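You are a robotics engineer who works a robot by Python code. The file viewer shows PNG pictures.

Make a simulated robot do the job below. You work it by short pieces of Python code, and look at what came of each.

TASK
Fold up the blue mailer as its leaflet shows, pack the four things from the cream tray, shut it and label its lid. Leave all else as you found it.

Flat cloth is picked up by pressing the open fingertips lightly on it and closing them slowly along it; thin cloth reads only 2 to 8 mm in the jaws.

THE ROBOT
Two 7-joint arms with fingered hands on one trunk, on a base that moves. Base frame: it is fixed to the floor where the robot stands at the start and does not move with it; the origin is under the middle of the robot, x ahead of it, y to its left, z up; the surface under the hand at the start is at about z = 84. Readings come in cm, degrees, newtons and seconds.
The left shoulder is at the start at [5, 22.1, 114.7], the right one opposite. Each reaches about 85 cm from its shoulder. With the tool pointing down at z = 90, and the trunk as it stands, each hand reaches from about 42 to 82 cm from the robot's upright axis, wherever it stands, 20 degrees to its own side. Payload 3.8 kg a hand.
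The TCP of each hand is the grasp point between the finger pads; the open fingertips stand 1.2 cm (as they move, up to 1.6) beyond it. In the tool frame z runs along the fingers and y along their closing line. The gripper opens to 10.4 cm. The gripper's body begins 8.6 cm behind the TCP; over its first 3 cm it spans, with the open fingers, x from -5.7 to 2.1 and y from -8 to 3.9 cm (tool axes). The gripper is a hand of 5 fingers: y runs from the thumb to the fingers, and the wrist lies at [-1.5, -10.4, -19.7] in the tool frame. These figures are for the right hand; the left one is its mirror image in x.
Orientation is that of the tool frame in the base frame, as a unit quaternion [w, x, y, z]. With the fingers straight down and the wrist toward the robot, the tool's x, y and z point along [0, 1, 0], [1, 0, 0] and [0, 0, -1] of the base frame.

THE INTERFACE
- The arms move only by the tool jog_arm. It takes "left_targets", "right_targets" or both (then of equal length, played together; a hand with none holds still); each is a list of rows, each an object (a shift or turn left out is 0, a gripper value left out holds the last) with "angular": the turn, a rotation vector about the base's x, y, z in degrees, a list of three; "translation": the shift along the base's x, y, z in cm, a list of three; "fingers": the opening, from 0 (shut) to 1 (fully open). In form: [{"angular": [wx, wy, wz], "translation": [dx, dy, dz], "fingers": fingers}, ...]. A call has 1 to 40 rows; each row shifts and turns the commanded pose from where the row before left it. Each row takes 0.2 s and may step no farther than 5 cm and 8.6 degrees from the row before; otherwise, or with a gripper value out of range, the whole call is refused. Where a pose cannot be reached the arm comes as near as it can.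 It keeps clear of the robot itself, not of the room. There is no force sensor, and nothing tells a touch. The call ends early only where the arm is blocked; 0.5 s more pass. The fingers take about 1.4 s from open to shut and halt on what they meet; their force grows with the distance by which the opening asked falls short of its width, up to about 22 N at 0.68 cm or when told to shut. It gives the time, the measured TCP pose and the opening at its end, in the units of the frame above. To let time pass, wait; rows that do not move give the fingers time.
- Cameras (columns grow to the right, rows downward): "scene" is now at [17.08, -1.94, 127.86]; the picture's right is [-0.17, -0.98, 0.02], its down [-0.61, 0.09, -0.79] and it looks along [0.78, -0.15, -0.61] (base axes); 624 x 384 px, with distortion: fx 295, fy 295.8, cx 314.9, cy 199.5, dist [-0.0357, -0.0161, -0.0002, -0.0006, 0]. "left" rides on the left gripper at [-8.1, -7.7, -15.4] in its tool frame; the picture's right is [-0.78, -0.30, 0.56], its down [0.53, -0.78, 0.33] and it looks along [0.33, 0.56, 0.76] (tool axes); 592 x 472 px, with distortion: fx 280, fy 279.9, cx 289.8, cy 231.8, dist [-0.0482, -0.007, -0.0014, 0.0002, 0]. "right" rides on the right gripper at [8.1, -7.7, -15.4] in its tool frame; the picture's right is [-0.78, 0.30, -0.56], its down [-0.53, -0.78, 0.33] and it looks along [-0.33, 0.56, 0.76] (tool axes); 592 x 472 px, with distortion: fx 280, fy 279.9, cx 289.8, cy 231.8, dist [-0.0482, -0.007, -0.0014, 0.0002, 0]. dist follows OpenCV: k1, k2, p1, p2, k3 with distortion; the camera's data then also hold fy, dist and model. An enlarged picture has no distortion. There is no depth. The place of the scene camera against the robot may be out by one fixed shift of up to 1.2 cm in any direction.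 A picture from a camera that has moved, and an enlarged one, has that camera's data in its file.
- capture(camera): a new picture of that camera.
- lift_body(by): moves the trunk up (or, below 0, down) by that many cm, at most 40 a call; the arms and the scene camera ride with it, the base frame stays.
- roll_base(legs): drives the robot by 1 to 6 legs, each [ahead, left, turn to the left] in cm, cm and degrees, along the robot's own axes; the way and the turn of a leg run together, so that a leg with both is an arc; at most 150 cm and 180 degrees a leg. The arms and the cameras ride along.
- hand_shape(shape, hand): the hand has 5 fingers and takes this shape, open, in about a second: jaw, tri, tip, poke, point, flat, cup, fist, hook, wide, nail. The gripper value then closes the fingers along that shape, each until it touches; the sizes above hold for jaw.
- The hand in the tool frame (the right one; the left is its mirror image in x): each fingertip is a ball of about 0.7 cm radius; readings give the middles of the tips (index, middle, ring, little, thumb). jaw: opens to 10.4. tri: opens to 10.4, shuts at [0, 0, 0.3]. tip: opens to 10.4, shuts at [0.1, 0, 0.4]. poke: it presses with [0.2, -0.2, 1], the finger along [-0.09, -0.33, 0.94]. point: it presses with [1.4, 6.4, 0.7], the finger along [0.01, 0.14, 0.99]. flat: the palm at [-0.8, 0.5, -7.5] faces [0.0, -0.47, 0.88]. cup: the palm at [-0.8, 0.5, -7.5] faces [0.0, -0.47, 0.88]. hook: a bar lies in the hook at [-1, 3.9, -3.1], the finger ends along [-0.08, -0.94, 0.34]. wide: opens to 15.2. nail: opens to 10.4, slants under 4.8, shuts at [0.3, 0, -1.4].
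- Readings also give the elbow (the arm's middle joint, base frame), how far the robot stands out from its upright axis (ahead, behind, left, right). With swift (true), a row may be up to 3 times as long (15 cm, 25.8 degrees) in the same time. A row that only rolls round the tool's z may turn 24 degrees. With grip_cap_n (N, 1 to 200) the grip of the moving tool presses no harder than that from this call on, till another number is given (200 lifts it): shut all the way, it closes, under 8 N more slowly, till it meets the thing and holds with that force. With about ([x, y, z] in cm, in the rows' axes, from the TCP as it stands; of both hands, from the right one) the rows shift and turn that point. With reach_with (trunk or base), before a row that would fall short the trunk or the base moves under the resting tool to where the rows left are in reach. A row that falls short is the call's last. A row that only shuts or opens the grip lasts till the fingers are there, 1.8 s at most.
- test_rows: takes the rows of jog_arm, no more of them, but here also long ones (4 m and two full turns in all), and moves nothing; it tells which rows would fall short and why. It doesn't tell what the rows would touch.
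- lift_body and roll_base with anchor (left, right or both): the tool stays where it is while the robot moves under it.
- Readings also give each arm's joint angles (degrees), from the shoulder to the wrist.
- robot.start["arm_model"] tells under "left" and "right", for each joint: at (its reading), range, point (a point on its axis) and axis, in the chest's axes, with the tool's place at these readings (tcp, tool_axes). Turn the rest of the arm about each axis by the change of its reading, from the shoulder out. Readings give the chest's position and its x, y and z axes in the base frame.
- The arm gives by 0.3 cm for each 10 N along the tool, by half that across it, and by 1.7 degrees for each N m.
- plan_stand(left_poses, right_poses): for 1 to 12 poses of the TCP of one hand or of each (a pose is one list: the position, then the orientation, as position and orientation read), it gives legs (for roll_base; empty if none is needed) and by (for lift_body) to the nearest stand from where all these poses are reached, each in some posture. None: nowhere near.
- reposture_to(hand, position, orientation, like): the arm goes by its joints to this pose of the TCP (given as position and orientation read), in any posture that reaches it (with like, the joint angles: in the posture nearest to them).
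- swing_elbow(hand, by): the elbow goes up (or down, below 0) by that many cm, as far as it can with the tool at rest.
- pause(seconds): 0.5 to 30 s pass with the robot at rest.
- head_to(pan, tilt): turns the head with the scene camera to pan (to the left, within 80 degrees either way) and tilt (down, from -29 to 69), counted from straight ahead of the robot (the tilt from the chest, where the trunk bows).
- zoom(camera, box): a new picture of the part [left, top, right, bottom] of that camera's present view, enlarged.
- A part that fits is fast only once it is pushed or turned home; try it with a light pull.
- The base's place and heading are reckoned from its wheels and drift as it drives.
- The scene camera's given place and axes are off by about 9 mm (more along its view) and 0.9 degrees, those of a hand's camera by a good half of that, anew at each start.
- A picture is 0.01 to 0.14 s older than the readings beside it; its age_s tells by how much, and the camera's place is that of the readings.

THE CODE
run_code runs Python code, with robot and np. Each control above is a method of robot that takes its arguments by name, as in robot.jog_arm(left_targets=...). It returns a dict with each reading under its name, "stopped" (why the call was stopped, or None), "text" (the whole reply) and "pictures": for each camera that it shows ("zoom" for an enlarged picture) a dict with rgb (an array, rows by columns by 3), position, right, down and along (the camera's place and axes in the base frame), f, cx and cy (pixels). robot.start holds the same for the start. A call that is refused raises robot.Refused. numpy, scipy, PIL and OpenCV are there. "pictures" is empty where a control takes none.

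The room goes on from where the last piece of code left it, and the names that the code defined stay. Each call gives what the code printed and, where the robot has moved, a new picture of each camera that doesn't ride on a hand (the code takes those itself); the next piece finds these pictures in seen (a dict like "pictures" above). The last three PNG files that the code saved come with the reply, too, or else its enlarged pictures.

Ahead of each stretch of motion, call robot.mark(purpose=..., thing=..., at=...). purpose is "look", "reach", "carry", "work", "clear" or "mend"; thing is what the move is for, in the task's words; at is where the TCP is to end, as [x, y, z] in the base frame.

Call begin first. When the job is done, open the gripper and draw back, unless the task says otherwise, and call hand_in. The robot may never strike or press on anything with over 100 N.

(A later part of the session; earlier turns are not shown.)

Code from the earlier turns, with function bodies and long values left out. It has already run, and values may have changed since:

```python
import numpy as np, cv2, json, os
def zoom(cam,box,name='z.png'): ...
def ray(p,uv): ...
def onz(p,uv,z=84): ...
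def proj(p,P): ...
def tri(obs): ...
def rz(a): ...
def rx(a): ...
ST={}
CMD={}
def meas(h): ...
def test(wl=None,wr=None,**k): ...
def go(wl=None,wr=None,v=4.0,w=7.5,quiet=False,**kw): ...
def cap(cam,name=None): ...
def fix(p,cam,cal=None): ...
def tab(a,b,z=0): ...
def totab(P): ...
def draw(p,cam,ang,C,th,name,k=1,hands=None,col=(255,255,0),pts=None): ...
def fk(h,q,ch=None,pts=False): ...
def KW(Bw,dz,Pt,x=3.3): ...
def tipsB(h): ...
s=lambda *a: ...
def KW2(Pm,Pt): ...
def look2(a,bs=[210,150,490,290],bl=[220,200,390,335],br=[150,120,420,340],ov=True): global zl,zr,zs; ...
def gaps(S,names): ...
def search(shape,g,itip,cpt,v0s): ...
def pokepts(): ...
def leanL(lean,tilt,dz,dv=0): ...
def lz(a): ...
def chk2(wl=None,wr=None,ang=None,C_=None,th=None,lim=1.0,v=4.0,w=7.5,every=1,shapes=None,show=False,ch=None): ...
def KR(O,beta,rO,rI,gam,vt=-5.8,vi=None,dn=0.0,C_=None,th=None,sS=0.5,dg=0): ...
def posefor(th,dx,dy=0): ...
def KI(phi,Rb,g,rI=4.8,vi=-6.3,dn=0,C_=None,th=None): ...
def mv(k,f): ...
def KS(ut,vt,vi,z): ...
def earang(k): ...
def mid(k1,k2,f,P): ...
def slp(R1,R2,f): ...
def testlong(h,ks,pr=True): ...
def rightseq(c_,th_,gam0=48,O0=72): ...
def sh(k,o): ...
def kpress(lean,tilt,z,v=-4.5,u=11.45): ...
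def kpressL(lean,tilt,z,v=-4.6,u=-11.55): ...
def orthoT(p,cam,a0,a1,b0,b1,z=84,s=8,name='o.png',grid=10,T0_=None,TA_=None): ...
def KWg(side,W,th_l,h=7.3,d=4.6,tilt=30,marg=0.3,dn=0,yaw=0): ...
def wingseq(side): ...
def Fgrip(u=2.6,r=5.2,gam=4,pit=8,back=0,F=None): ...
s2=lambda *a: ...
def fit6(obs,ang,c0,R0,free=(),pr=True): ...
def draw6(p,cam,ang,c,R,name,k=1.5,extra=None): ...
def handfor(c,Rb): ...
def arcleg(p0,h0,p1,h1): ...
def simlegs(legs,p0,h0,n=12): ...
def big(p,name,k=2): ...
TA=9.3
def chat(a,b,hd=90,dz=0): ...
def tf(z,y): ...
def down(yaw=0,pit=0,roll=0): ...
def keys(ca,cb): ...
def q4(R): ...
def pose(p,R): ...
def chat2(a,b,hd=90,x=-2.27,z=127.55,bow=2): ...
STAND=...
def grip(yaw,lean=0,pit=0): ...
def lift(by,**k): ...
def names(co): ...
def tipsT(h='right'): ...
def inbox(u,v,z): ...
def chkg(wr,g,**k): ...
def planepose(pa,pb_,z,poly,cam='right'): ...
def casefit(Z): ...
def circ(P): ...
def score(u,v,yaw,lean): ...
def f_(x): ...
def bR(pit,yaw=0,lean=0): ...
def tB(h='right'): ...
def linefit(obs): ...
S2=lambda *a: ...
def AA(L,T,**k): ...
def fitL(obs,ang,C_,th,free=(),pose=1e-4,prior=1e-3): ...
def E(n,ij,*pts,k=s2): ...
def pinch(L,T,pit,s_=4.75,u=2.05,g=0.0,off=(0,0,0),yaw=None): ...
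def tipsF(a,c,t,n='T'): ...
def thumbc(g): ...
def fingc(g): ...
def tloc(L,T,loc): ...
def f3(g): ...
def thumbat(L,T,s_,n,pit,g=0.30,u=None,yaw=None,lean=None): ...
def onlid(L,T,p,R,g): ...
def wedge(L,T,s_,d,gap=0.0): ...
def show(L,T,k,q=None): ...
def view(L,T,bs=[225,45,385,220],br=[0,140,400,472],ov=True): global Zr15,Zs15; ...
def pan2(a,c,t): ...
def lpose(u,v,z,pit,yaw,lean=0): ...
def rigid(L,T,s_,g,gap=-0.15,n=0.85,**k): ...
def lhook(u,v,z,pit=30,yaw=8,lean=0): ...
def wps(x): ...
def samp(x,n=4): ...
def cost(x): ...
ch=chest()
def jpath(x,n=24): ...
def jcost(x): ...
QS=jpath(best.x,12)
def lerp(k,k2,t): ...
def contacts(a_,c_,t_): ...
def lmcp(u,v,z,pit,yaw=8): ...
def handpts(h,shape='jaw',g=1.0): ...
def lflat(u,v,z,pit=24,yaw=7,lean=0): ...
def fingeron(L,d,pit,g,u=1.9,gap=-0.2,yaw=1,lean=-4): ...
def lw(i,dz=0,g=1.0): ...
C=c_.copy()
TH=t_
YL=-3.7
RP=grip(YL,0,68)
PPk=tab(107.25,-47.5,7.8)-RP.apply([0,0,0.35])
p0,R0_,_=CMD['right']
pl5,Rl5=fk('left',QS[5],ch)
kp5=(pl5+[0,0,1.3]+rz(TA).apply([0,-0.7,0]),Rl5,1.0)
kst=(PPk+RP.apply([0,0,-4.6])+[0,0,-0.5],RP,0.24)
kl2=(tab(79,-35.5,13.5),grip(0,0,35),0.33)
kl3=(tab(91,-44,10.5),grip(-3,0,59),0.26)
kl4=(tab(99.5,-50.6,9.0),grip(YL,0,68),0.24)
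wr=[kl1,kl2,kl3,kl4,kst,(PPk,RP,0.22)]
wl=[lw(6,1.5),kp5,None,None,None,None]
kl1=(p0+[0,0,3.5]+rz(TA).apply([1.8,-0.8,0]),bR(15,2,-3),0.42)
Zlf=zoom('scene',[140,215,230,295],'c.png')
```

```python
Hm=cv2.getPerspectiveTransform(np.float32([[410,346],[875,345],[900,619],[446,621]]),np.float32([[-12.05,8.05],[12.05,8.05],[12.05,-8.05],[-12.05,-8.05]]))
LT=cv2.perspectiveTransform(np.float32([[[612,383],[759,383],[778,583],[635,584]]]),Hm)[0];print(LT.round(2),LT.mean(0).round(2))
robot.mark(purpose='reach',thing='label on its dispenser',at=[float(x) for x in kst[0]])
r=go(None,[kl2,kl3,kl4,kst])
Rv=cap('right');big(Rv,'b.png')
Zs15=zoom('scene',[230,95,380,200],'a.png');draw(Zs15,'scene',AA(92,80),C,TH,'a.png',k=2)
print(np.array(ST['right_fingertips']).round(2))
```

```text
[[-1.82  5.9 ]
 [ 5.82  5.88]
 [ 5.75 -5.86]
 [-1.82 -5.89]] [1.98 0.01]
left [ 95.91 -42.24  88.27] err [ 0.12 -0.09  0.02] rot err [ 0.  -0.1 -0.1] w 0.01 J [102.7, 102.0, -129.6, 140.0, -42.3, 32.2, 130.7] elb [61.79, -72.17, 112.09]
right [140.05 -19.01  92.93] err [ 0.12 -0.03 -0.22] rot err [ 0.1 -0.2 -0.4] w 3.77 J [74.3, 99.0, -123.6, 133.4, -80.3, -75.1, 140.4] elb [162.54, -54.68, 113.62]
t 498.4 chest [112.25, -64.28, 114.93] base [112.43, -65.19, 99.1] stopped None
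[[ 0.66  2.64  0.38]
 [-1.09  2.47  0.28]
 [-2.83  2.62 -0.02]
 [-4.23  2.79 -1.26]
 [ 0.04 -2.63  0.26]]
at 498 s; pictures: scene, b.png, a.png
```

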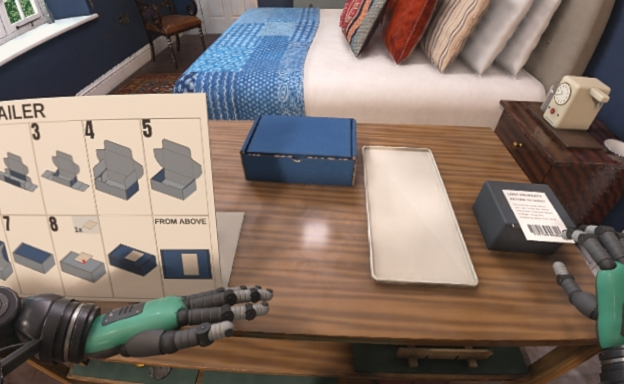

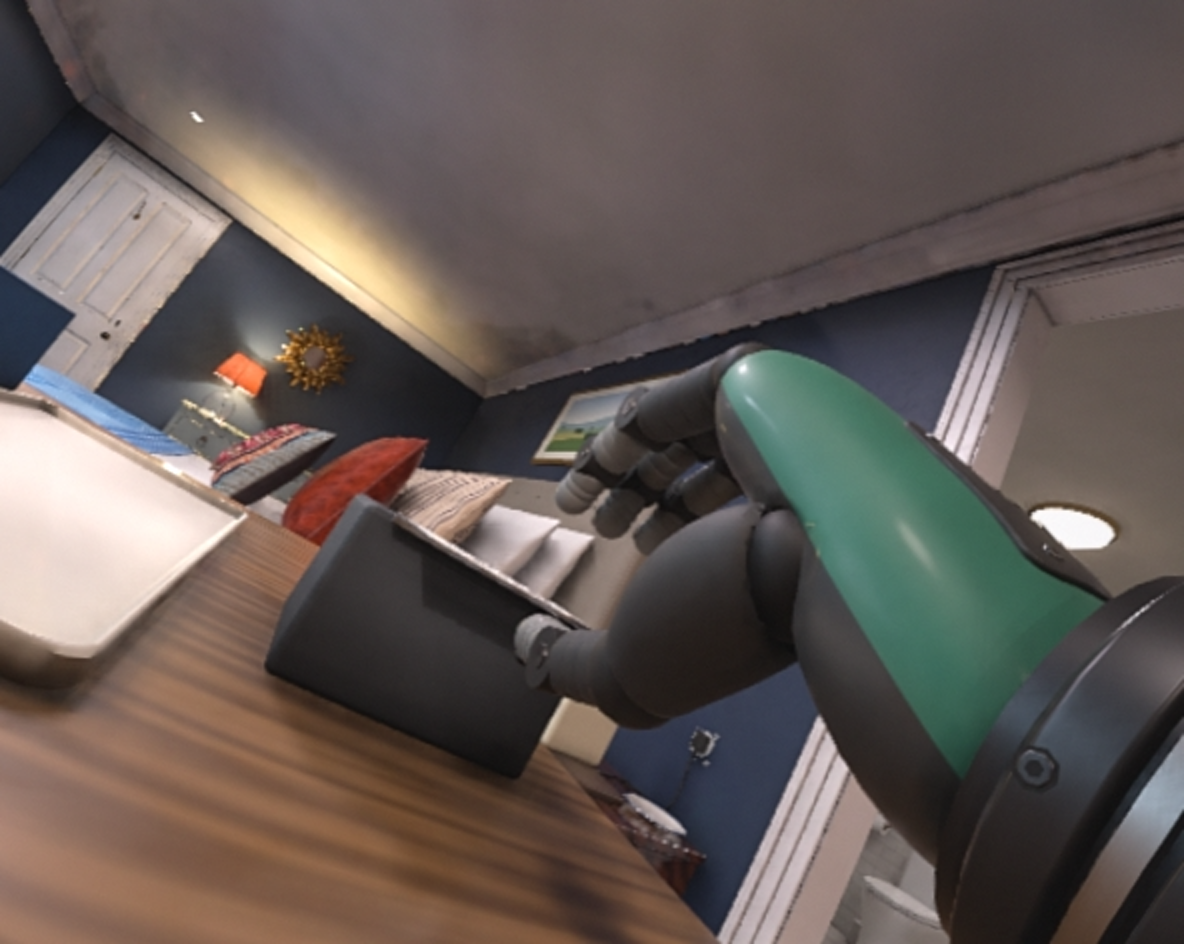

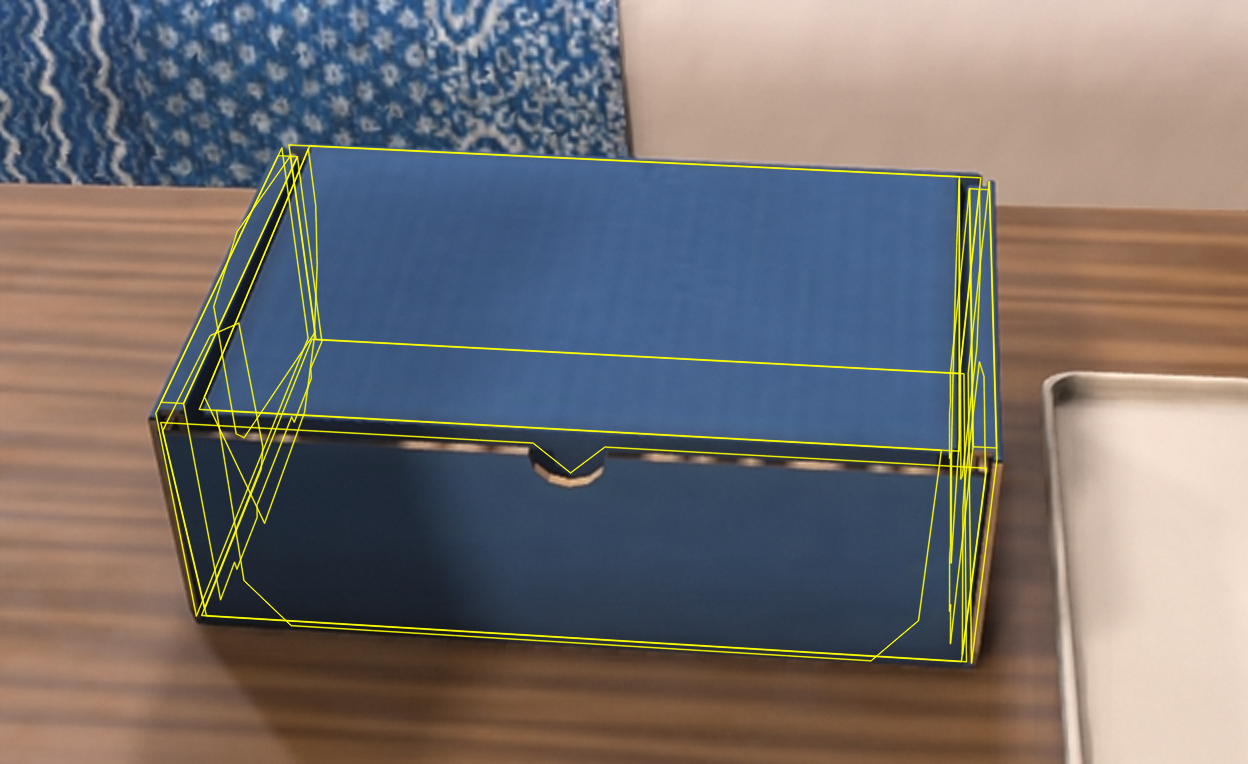

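```python
Zr17=zoom('right',[165,225,345,369],'b.png');big(Zr17,'b.png')
Zlab3=zoom('scene',[490,190,620,300],'a.png');big(Zlab3,'a.png')
p,R=meas('right');tips=p+R.apply(ST['right_fingertips'])
print(proj(fix(Zlab3,'scene'),tips)*2,proj(fix(Zr17,'right'),tips)*2,totab(Zr17['position']))
```

```text
[[ 679.16  305.12]
 [ 768.42  322.12]
 [ 872.09  330.52]
 [1001.33  359.92]
 [ 623.65  521.22]] [[ 815.09  153.1 ]
 [ 936.71  244.03]
 [1070.77  303.14]
 [1238.18  326.93]
 [ 702.87  635.81]] [[ 97.59 -68.59   7.61]]
at 498 s; pictures: b.png, a.png
```

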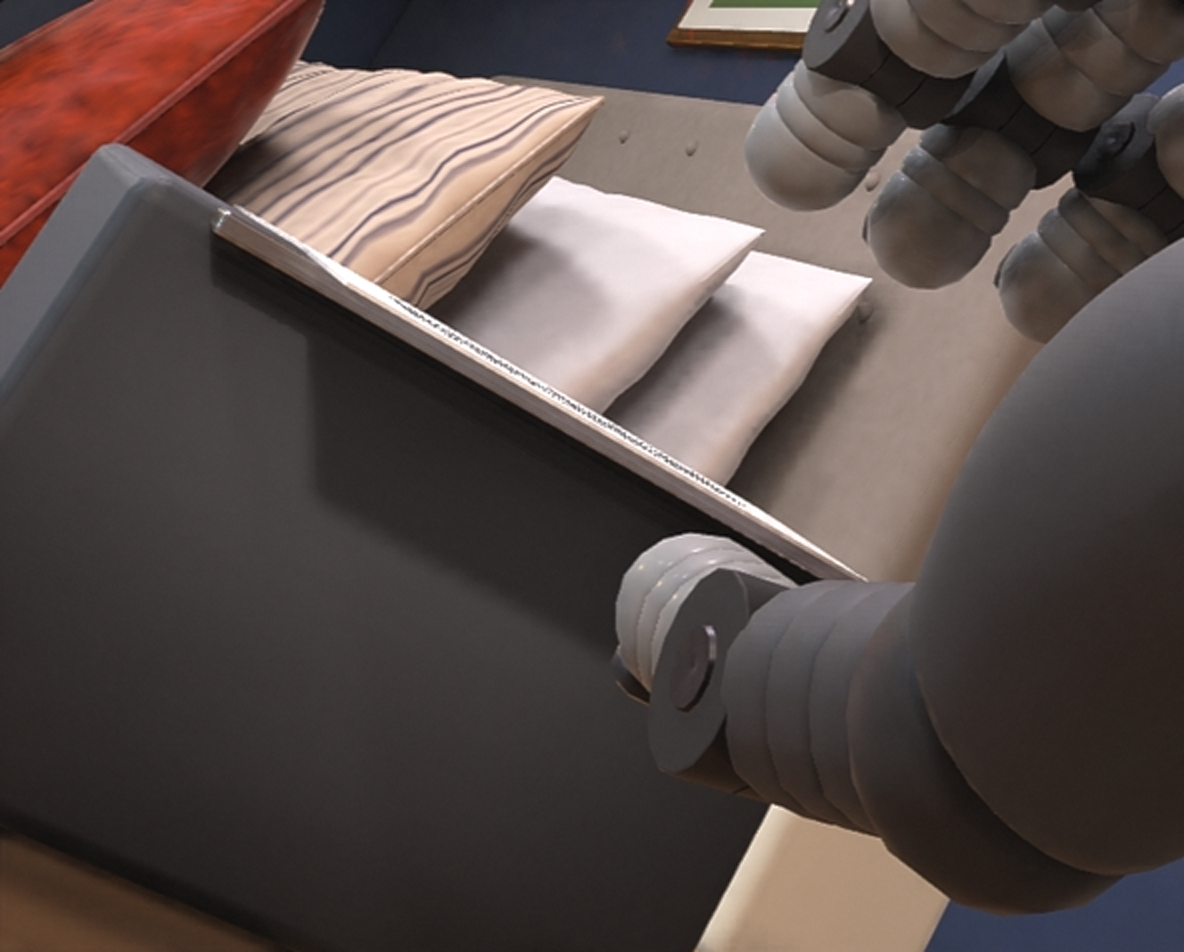

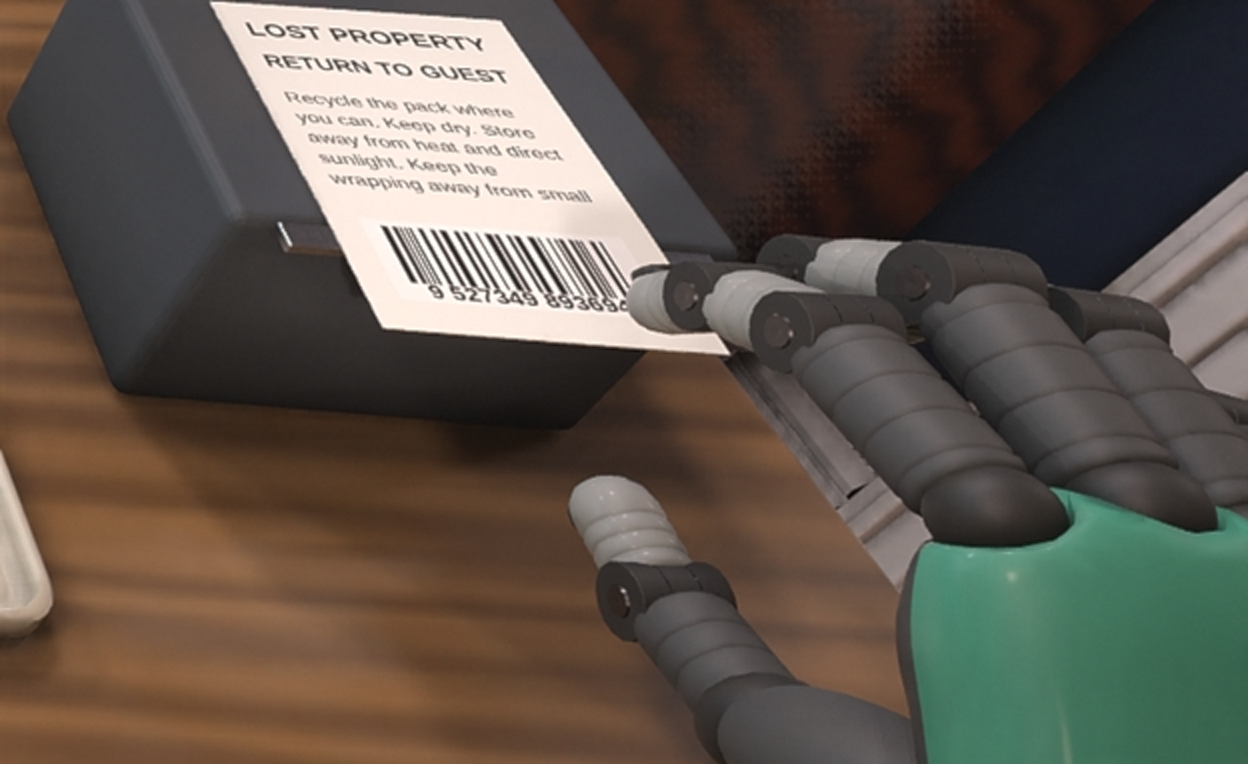

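```python
qs=fix(Zlab3,'scene');qr_=fix(Zr17,'right');off=np.array([21,9]);offr=np.array([6,0])
for nm,us,ur in [('label NL',(384,328),(345,285)),('lip L top',(290,246),(222,214)),('disp NL top',(232,215),(150,178))]:
    X,e=tri([(qs,[s2(*(us+off))]),(qr_,[s2(*(ur+offr))])]);print(nm,totab(X).round(2),e)
# height of the near edge along its length
for zt in (6.9,7.1,7.3):
    P=onz(qs,[s2(*(np.array(u)+off)) for u in [(211,2),(503,20),(728,355),(384,328)]],84+zt);Q=totab(P)
    print(zt,Q.round(2).tolist(),'w',np.linalg.norm(Q[2]-Q[3]).round(2),'l',np.linalg.norm(Q[0]-Q[3]).round(2),(proj(qr_,P)*2).round(0).tolist())
```

```text
label NL [[103.48 -48.86   7.59]] [0.11, 0.11]
lip L top [[102.44 -46.41   7.58]] [0.13, 0.13]
disp NL top [[101.64 -45.35   7.48]] [0.07, 0.07]
6.9 [[105.2, -36.61, 6.9], [113.06, -36.96, 6.9], [111.94, -48.67, 6.9], [104.26, -48.25, 6.9]] w 7.7 l 11.68 [[261.0, 270.0], [629.0, 481.0], [893.0, 659.0], [374.0, 364.0]]
7.1 [[105.01, -36.84, 7.1], [112.82, -37.19, 7.1], [111.72, -48.84, 7.1], [104.07, -48.42, 7.1]] w 7.66 l 11.62 [[260.0, 256.0], [629.0, 468.0], [894.0, 641.0], [373.0, 343.0]]
7.3 [[104.82, -37.08, 7.3], [112.59, -37.42, 7.3], [111.49, -49.0, 7.3], [103.89, -48.59, 7.3]] w 7.61 l 11.55 [[260.0, 242.0], [629.0, 456.0], [895.0, 622.0], [372.0, 321.0]]
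at 498 s; pictures: none, as the robot has not moved
```

```python
LABN=tab(107.35,-49.0,7.55);dirL=rz(TA+YL).apply([0,1,0])
PINCH=LABN+1.35*dirL+[0,0,0.25]
PPk=PINCH-RP.apply([0,0,0.35]);print(totab(PPk).round(2))
robot.mark(purpose='reach',thing='label on its dispenser',at=[float(x) for x in PPk])
r=go(None,[(PPk+RP.apply([0,0,-1.6])+[0,0,-0.3],RP,0.18,2),(PPk,RP,0.15,2)])
Zr17=zoom('right',[165,225,345,369],'b.png');big(Zr17,'b.png')
Zlab3=zoom('scene',[470,172,610,280],'a.png');big(Zlab3,'a.png')
print(totab(meas('right')[0]+meas('right')[1].apply(ST['right_fingertips'])).round(2))
```

```text
[[107.42 -47.98   7.93]]
left [ 95.91 -42.22  88.27] err [ 0.12 -0.07  0.02] rot err [ 0.  -0.1 -0.1] w 0.01 J [102.7, 102.0, -129.6, 140.0, -42.3, 32.2, 130.7] elb [61.77, -71.95, 112.21]
right [139.91 -14.81  91.79] err [ 0.19  0.05 -0.14] rot err [ 0.2 -0.2 -0.4] w 2.29 J [75.7, 92.2, -121.0, 126.5, -75.2, -74.2, 141.2] elb [162.28, -51.23, 112.62]
t 499.6 chest [112.25, -64.26, 114.93] base [112.43, -65.19, 99.1] stopped None
[[107.04 -46.89   9.26]
 [108.8  -46.97   9.45]
 [110.42 -47.44   9.62]
 [111.74 -48.65  10.22]
 [107.69 -48.39   5.95]]
at 500 s; pictures: scene, b.png, a.png
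```

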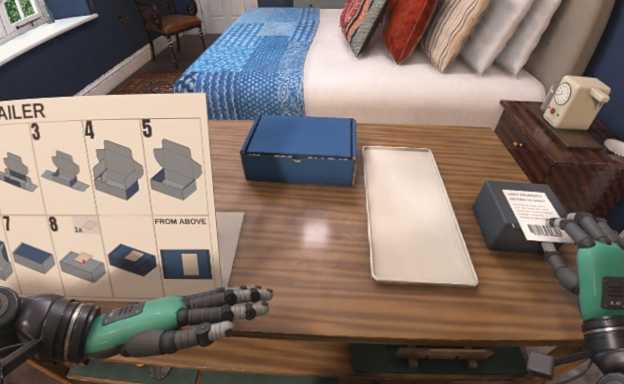

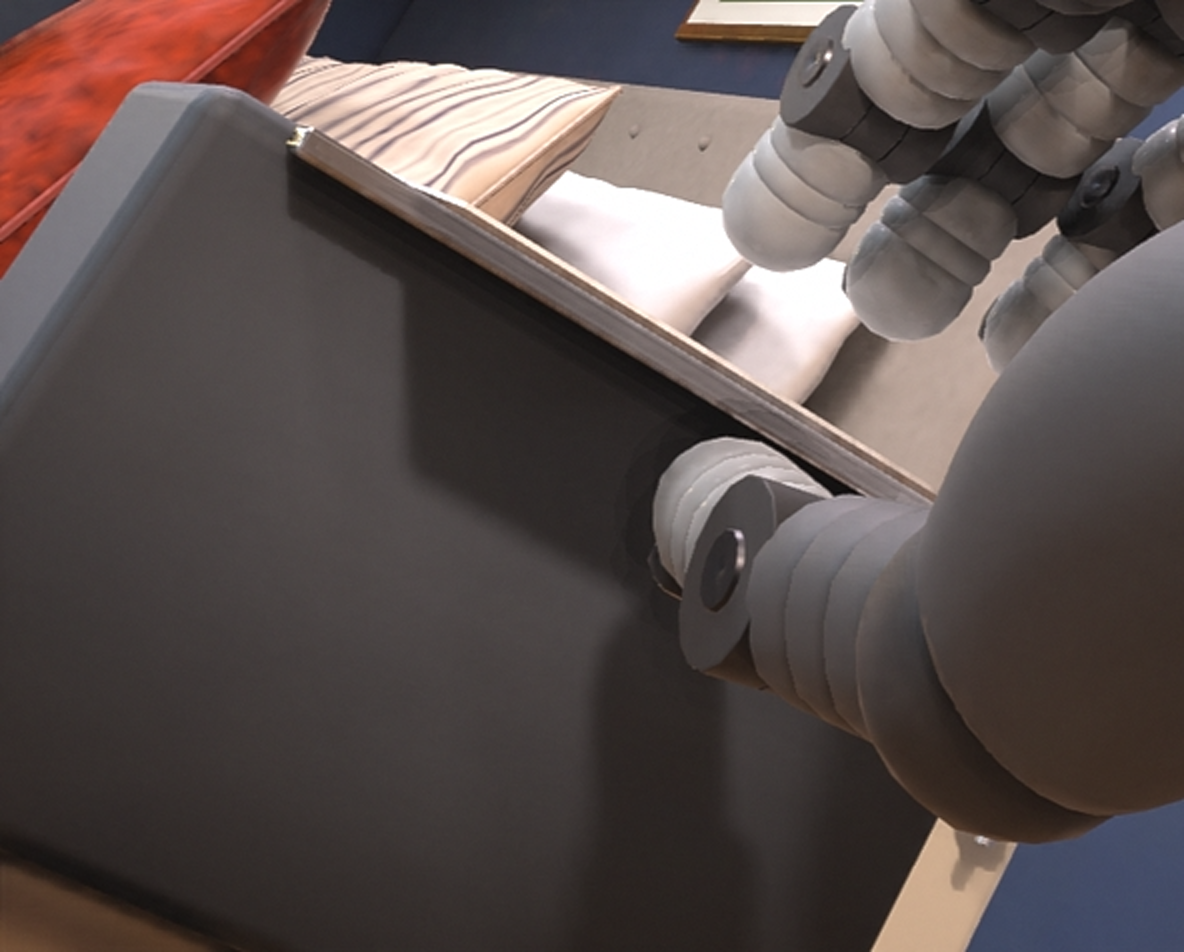

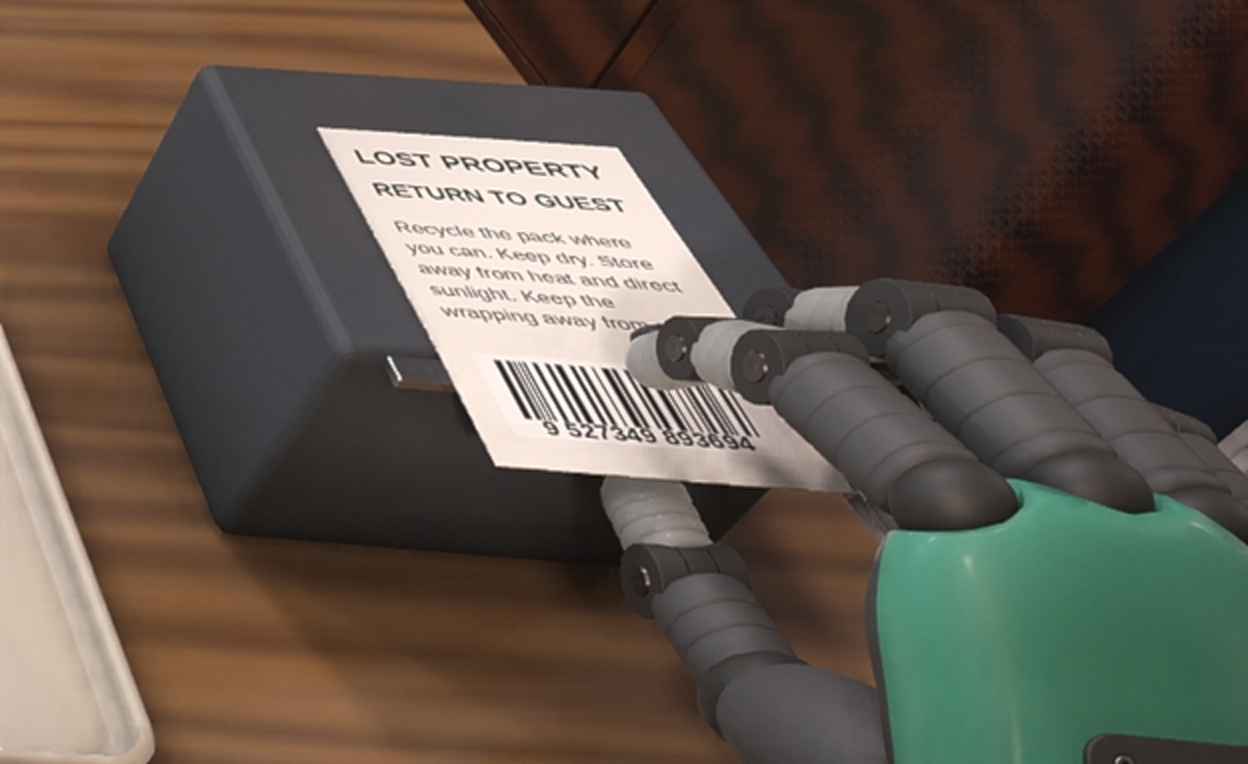

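```python
r=go(None,[(PPk+[0,0,0.15],RP,0.0,3),(None,None,0.0,2)],grip_cap_n=12)
Zr17=zoom('right',[165,225,345,369],'b.png');big(Zr17,'b.png')
Zlab3=zoom('scene',[470,172,610,280],'a.png');big(Zlab3,'a.png')
print(np.array(ST['right_fingertips']).round(2))
print(totab(meas('right')[0]+meas('right')[1].apply(ST['right_fingertips'])).round(2))
```

```text
left [ 95.91 -42.26  88.28] err [ 0.12 -0.11  0.03] rot err [ 0.  -0.1 -0.1] w 0.01 J [102.7, 102.0, -129.6, 140.0, -42.3, 32.2, 130.7] elb [61.45, -71.98, 112.24]
right [139.82 -14.96  92.09] err [ 0.1  -0.1   0.01] rot err [ 0.1 -0.3 -0.3] w 0.0 J [75.8, 92.4, -120.8, 126.8, -75.2, -74.0, 140.9] elb [162.09, -51.3, 112.58]
t 502.3 chest [112.25, -64.31, 114.93] base [112.43, -65.19, 99.1] stopped None
[[ 0.57  0.41  0.36]
 [-1.09  0.4   0.39]
 [-2.8   0.34  0.06]
 [-4.31  0.21 -1.17]
 [ 0.06 -0.87  0.3 ]]
[[106.96 -47.57   8.33]
 [108.62 -47.66   8.32]
 [110.3  -48.1    8.4 ]
 [111.73 -49.39   8.74]
 [107.44 -48.13   7.17]]
at 502 s; pictures: scene, b.png, a.png
```

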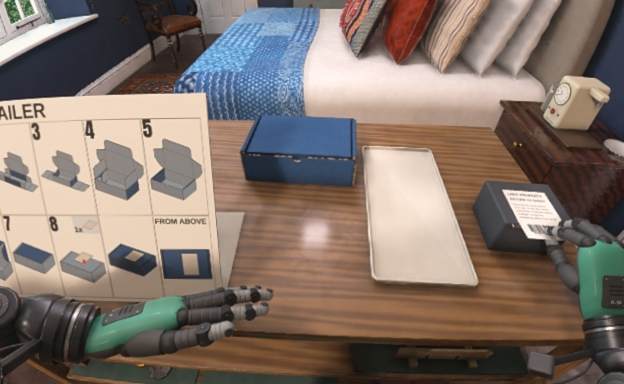

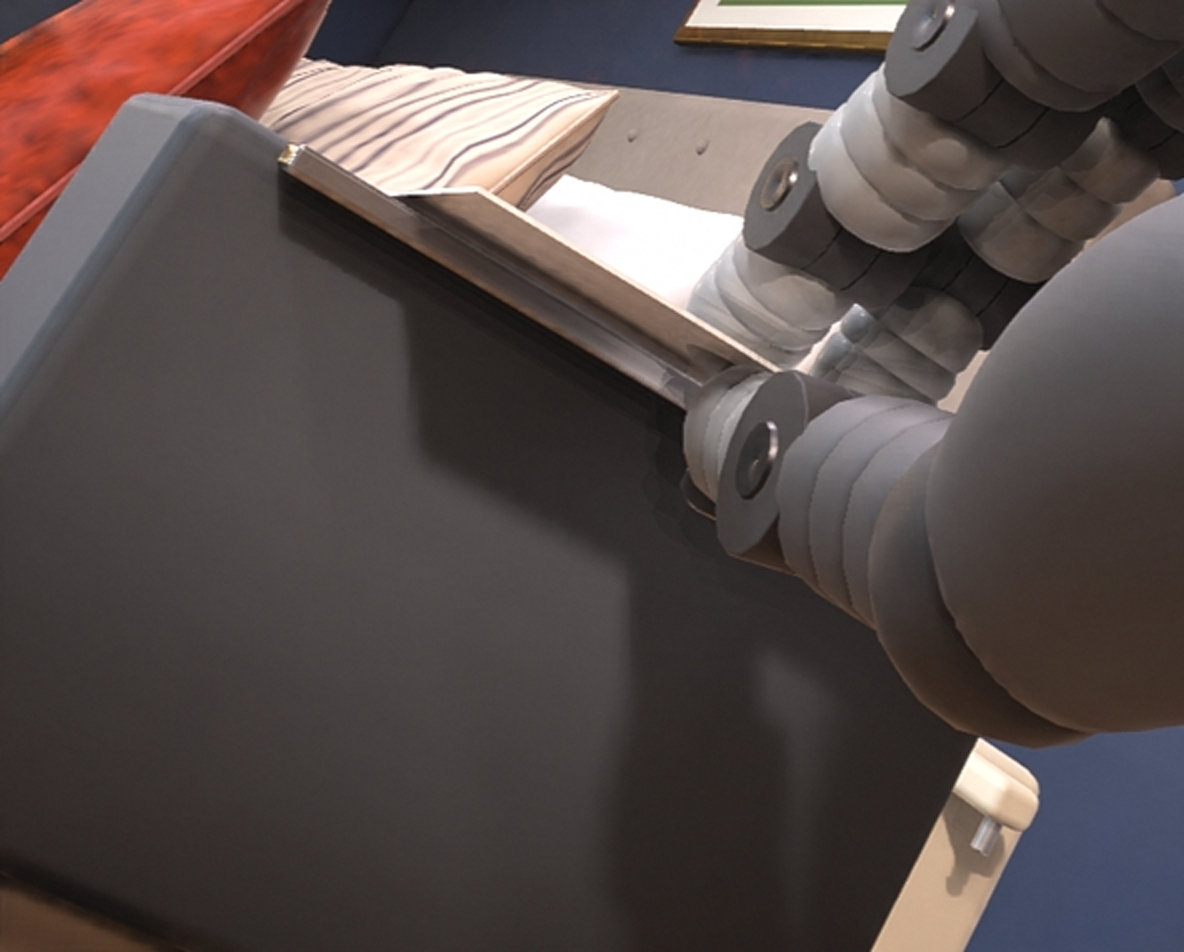

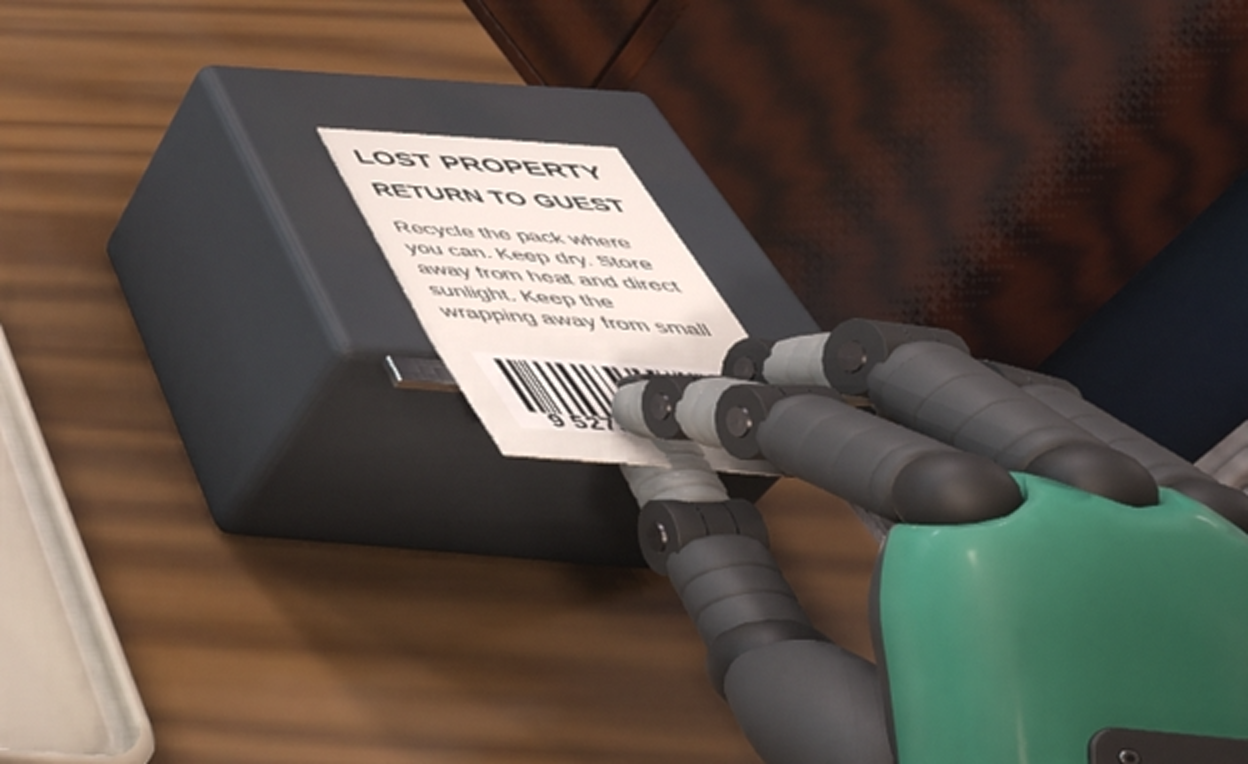

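```python
P0=CMD['right'][0].copy();R66=grip(YL,0,66)
robot.mark(purpose='carry',thing='label',at=[float(x) for x in P0+3.0*dirL+[0,0,7.4]])
r=go(None,[(P0+0.2*dirL+[0,0,1.0],RP,0.0,2),(P0+1.4*dirL+[0,0,4.0],R66,0.0,4)])
Zr17=zoom('right',[120,200,370,400],'b.png');big(Zr17,'b.png')
Zlab3=zoom('scene',[470,150,624,280],'a.png');big(Zlab3,'a.png')
print(np.array(ST['right_fingertips']).round(2))
```

```text
left [ 95.91 -42.25  88.27] err [ 0.12 -0.1   0.02] rot err [ 0.  -0.1 -0.1] w 0.01 J [102.7, 102.0, -129.6, 140.0, -42.3, 32.2, 130.7] elb [61.45, -71.98, 112.24]
right [139.53 -13.56  96.26] err [-0.05 -0.09  0.18] rot err [ 0.1 -0.1 -0.4] w 0.0 J [78.8, 98.4, -114.8, 132.5, -69.1, -64.2, 137.2] elb [162.54, -53.75, 113.65]
t 504.0 chest [112.25, -64.29, 114.93] base [112.42, -65.19, 99.1] stopped None
[[ 0.57  0.41  0.36]
 [-1.09  0.4   0.39]
 [-2.67 -0.01 -0.12]
 [-4.31  0.21 -1.17]
 [-0.02 -0.54  0.16]]
at 504 s; pictures: scene, b.png, a.png
```

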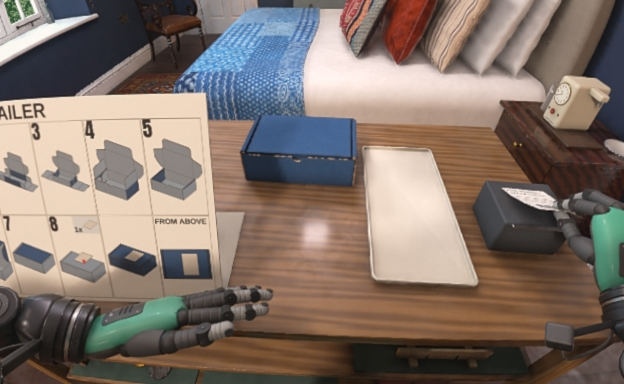

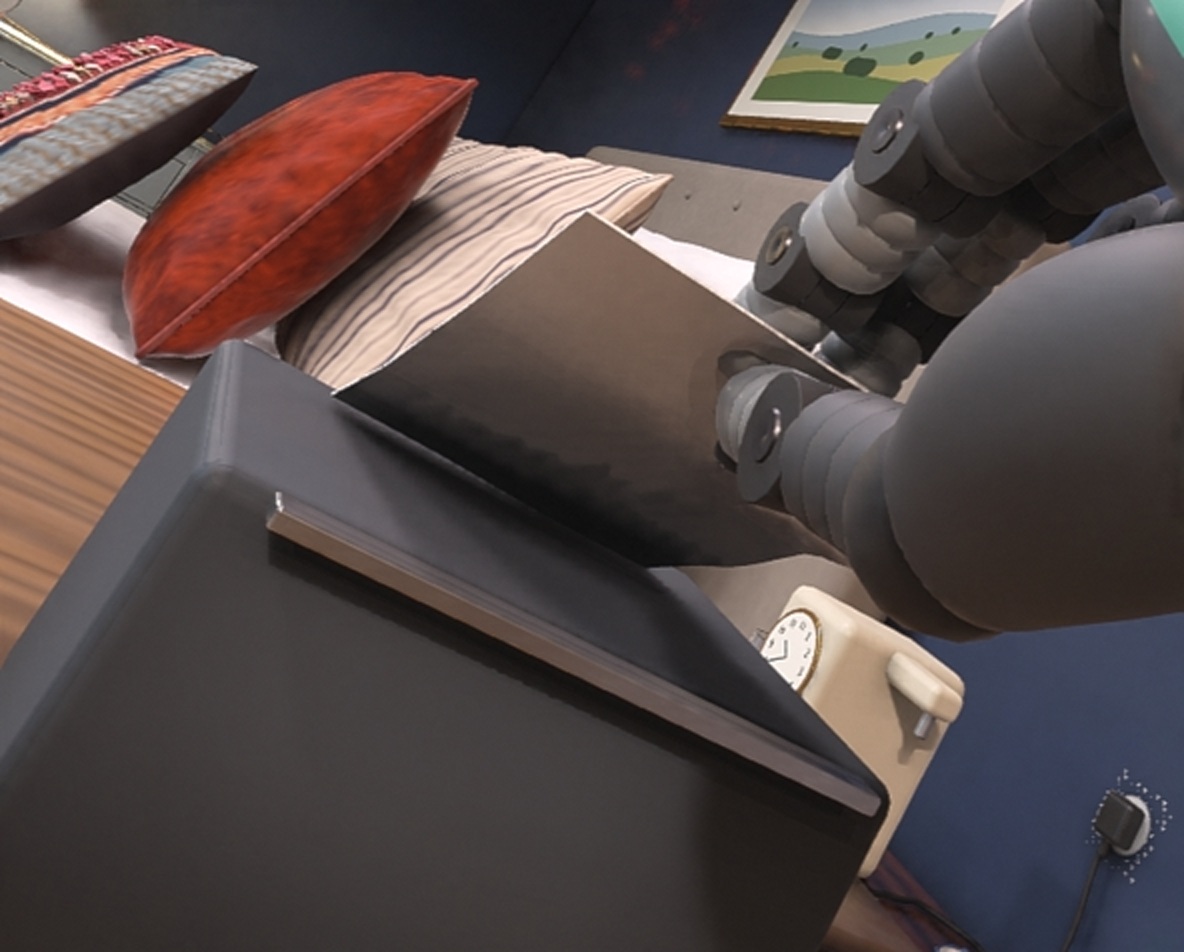

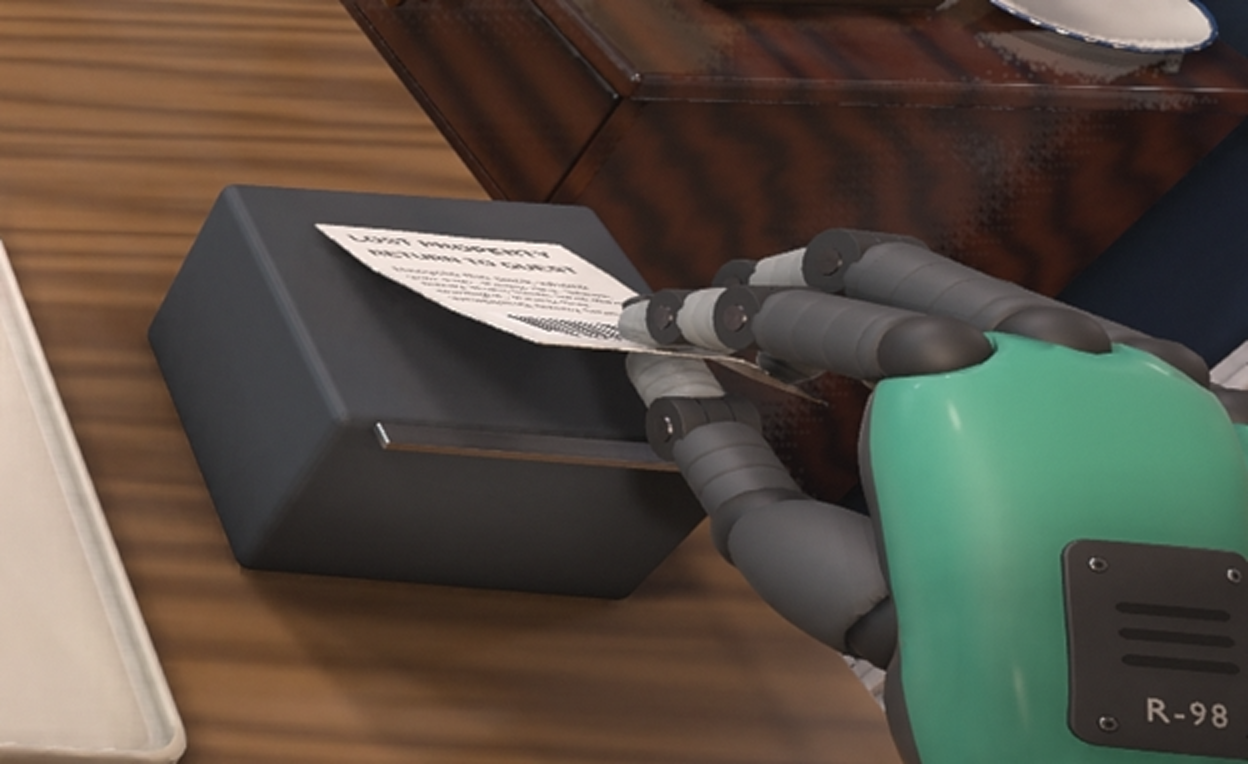

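```python
print(totab(onz(fix(Zlab3,'scene'),[s2(316+18,225+8),s2(560+18,244+8)],91.55)).round(2))
R68=grip(YL,0,68)
r=go(None,[(P0+2.4*dirL+[0,0,8.0],R68,0.0,4)])
Zr17=zoom('right',[120,200,370,400],'b.png');big(Zr17,'b.png')
Zlab3=zoom('scene',[470,130,624,270],'a.png');big(Zlab3,'a.png')
print(np.array(ST['right_fingertips']).round(2))
```

```text
[[104.67 -36.83   7.55]
 [112.22 -37.37   7.55]]
left [ 95.91 -42.25  88.27] err [ 0.12 -0.1   0.02] rot err [ 0.  -0.1 -0.1] w 0.01 J [102.7, 102.0, -129.6, 140.0, -42.3, 32.2, 130.7] elb [61.45, -71.98, 112.24]
right [139.51 -12.45 100.12] err [0.02 0.02 0.04] rot err [ 0.   0.1 -0.4] w 0.0 J [80.9, 101.2, -110.1, 135.0, -65.5, -60.2, 135.3] elb [162.68, -55.02, 114.32]
t 505.2 chest [112.25, -64.29, 114.93] base [112.43, -65.19, 99.1] stopped None
[[ 0.57  0.41  0.36]
 [-1.09  0.4   0.39]
 [-2.67 -0.01 -0.12]
 [-4.31  0.21 -1.17]
 [-0.02 -0.54  0.16]]
at 505 s; pictures: scene, b.png, a.png
```

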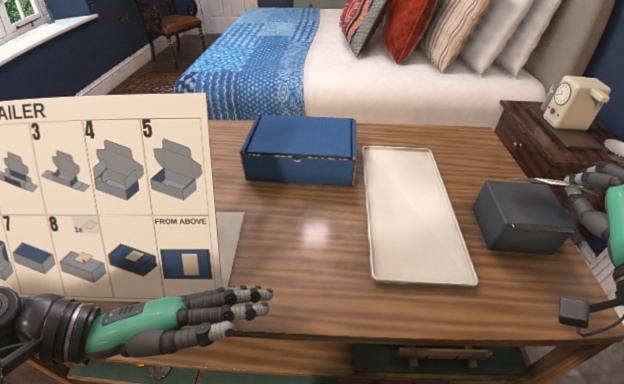

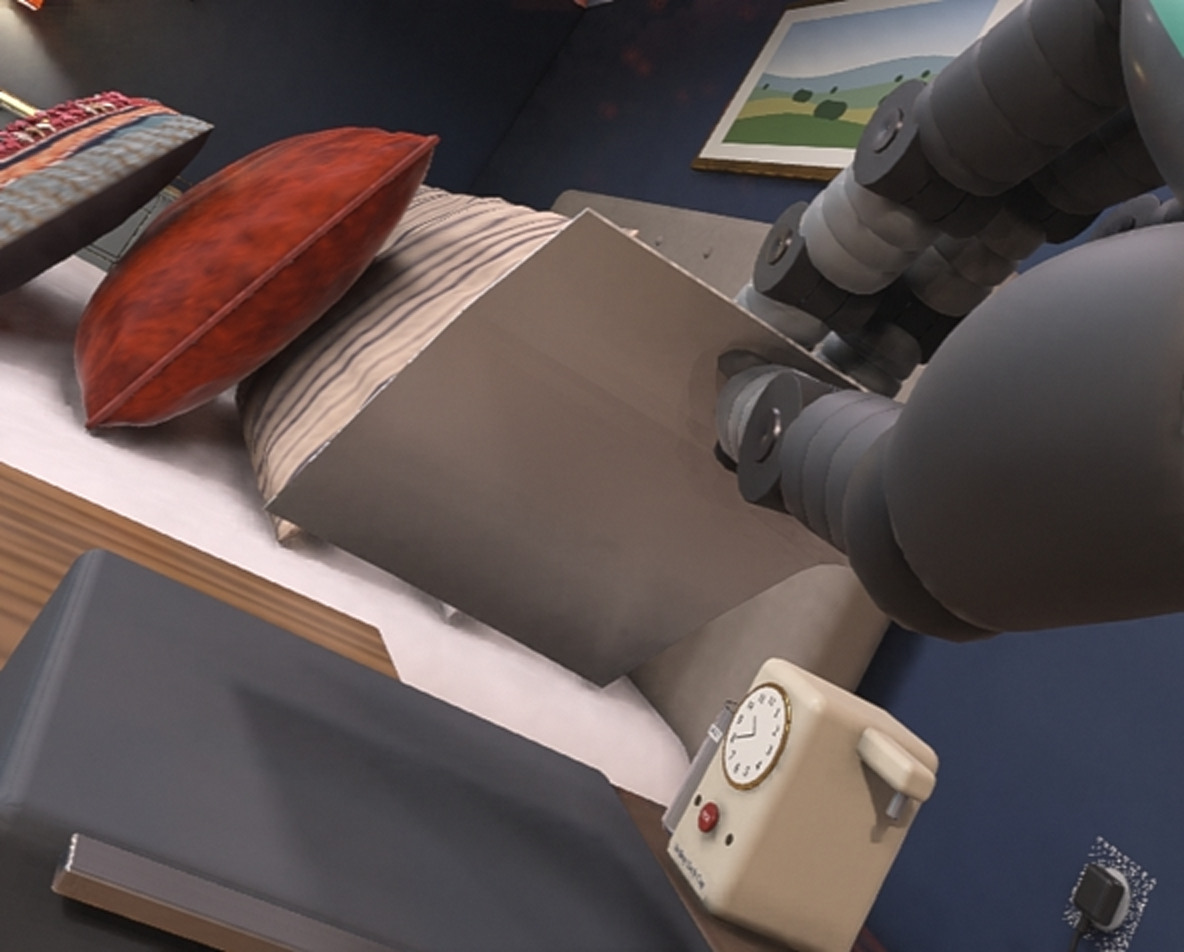

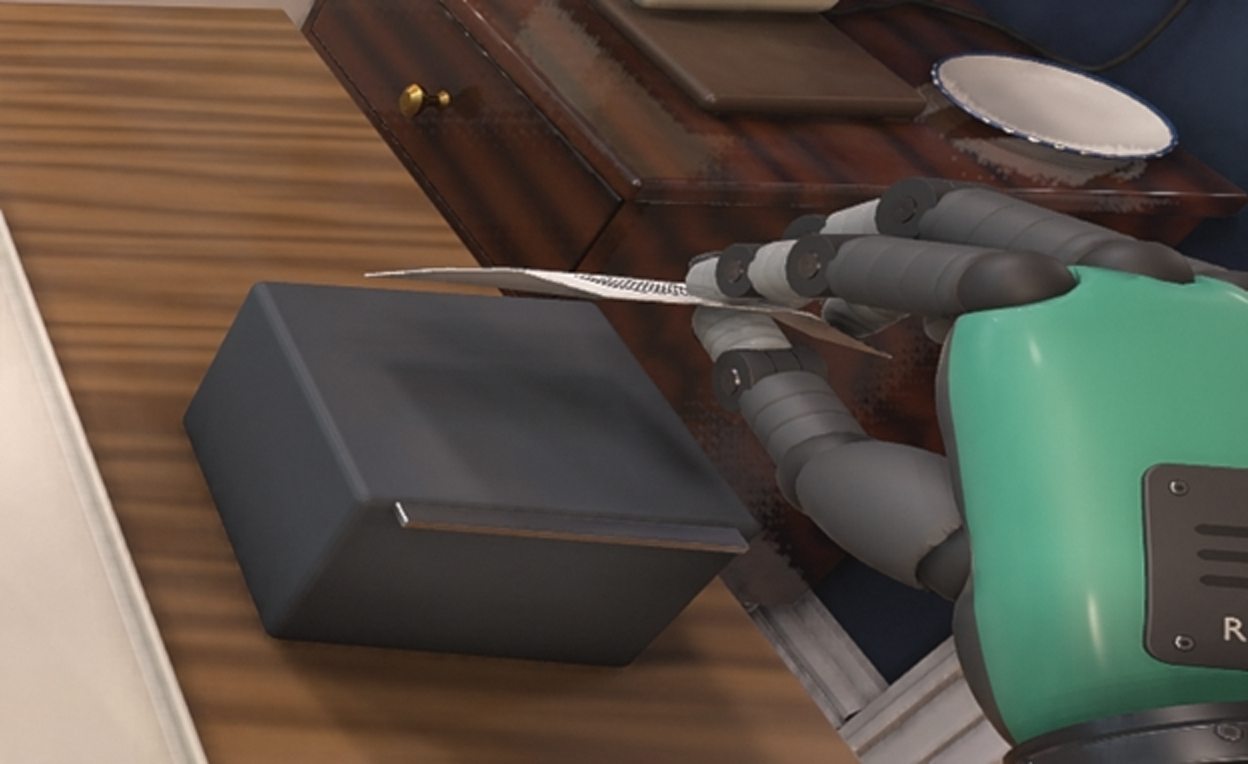

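```python
qs=fix(Zlab3,'scene');qr_=fix(Zr17,'right');p,R=meas('right');tips=p+R.apply(ST['right_fingertips'])
print((proj(qs,tips)*2).round(0).tolist(),(proj(qr_,tips)*2).round(0).tolist())
off=np.array([17,7]);offr=np.array([4,0]);LC={}
for nm,us,ur in [('FL',(365,275),(266,509)),('NL',(597,298),(587,208))]:
    X,e=tri([(qs,[s2(*(us+off))]),(qr_,[s2(*(ur+offr))])]);LC[nm]=X;print(nm,totab(X).round(2),R.inv().apply(X-p).round(2),e)
print('side',np.linalg.norm(LC['FL']-LC['NL']))
v=ray(qr_,[s2(603+4,687)])[0];o=qr_['position']
for t in np.arange(27,36,0.5):
    X=o+t*v
    if abs(np.linalg.norm(X-LC['FL'])-7.65)<0.6: print(t,totab(X).round(2),R.inv().apply(X-p).round(2),np.linalg.norm(X-LC['FL']).round(2),(proj(qs,X)[0]*2-off).round(0))
print(totab(p),totab(tips).round(1))
```

```text
[[724.0, 285.0], [789.0, 290.0], [860.0, 315.0], [964.0, 325.0], [739.0, 322.0]] [[754.0, 338.0], [840.0, 394.0], [933.0, 462.0], [1064.0, 490.0], [773.0, 413.0]]
FL [[104.16 -37.37   9.98]] [ 4.01 -2.74  9.64] [0.05, 0.05]
NL [[103.52 -46.17  16.5 ]] [ 4.03  0.01 -0.98] [0.08, 0.08]
side 10.970812669845918
27.0 [[111.26 -38.37   9.83]] [-3.15 -3.05  9.25] 7.18 [591. 305.]
27.5 [[111.49 -37.93   9.74]] [-3.34 -2.96  9.7 ] 7.36 [589. 299.]
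28.0 [[111.72 -37.5    9.65]] [-3.54 -2.88 10.16] 7.57 [587. 293.]
28.5 [[111.95 -37.06   9.55]] [-3.74 -2.8  10.61] 7.81 [586. 287.]
29.0 [[112.18 -36.63   9.46]] [-3.94 -2.71 11.06] 8.07 [584. 281.]
[[107.6  -45.56  16.12]] [[107.1 -45.   16.4]
 [108.7 -45.1  16.3]
 [110.3 -45.9  16.2]
 [111.8 -46.9  16.7]
 [107.6 -45.6  15.6]]
at 505 s; pictures: none, as the robot has not moved
```

```python
X,e=tri([(qs,[s2(735+17,378+7)]),(qr_,[s2(768+4,432)])]);print('IP pin',R.inv().apply(X-p).round(2),e)
o=R.inv().apply(qr_['position']-p)
for u in [(716,455),(745,500),(810,545),(870,598),(950,640),(1050,630),(1180,612)]:
    v=R.inv().apply(ray(qr_,[s2(u[0]+4,u[1])])[0])
    print(u,[(o+v*(x-o[0])/v[0]).round(1).tolist() for x in (0.8,0.0)])
ZA=cap('right');big(ZA,'b.png')
```

```text
IP pin [ 0.84 -1.65 -1.9 ] [0.09, 0.09]
(716, 455) [[0.8, -1.7, -0.4], [0.0, -1.0, 1.3]]
(745, 500) [[0.8, -2.5, -1.7], [0.0, -1.9, -0.1]]
(810, 545) [[0.8, -3.2, -3.5], [0.0, -2.7, -2.1]]
(870, 598) [[0.8, -3.9, -4.9], [0.0, -3.5, -3.6]]
(950, 640) [[0.8, -4.4, -6.2], [0.0, -4.0, -5.1]]
(1050, 630) [[0.8, -4.3, -7.4], [0.0, -4.0, -6.5]]
(1180, 612) [[0.8, -4.3, -8.7], [0.0, -3.9, -7.9]]
at 505 s; pictures: b.png
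```

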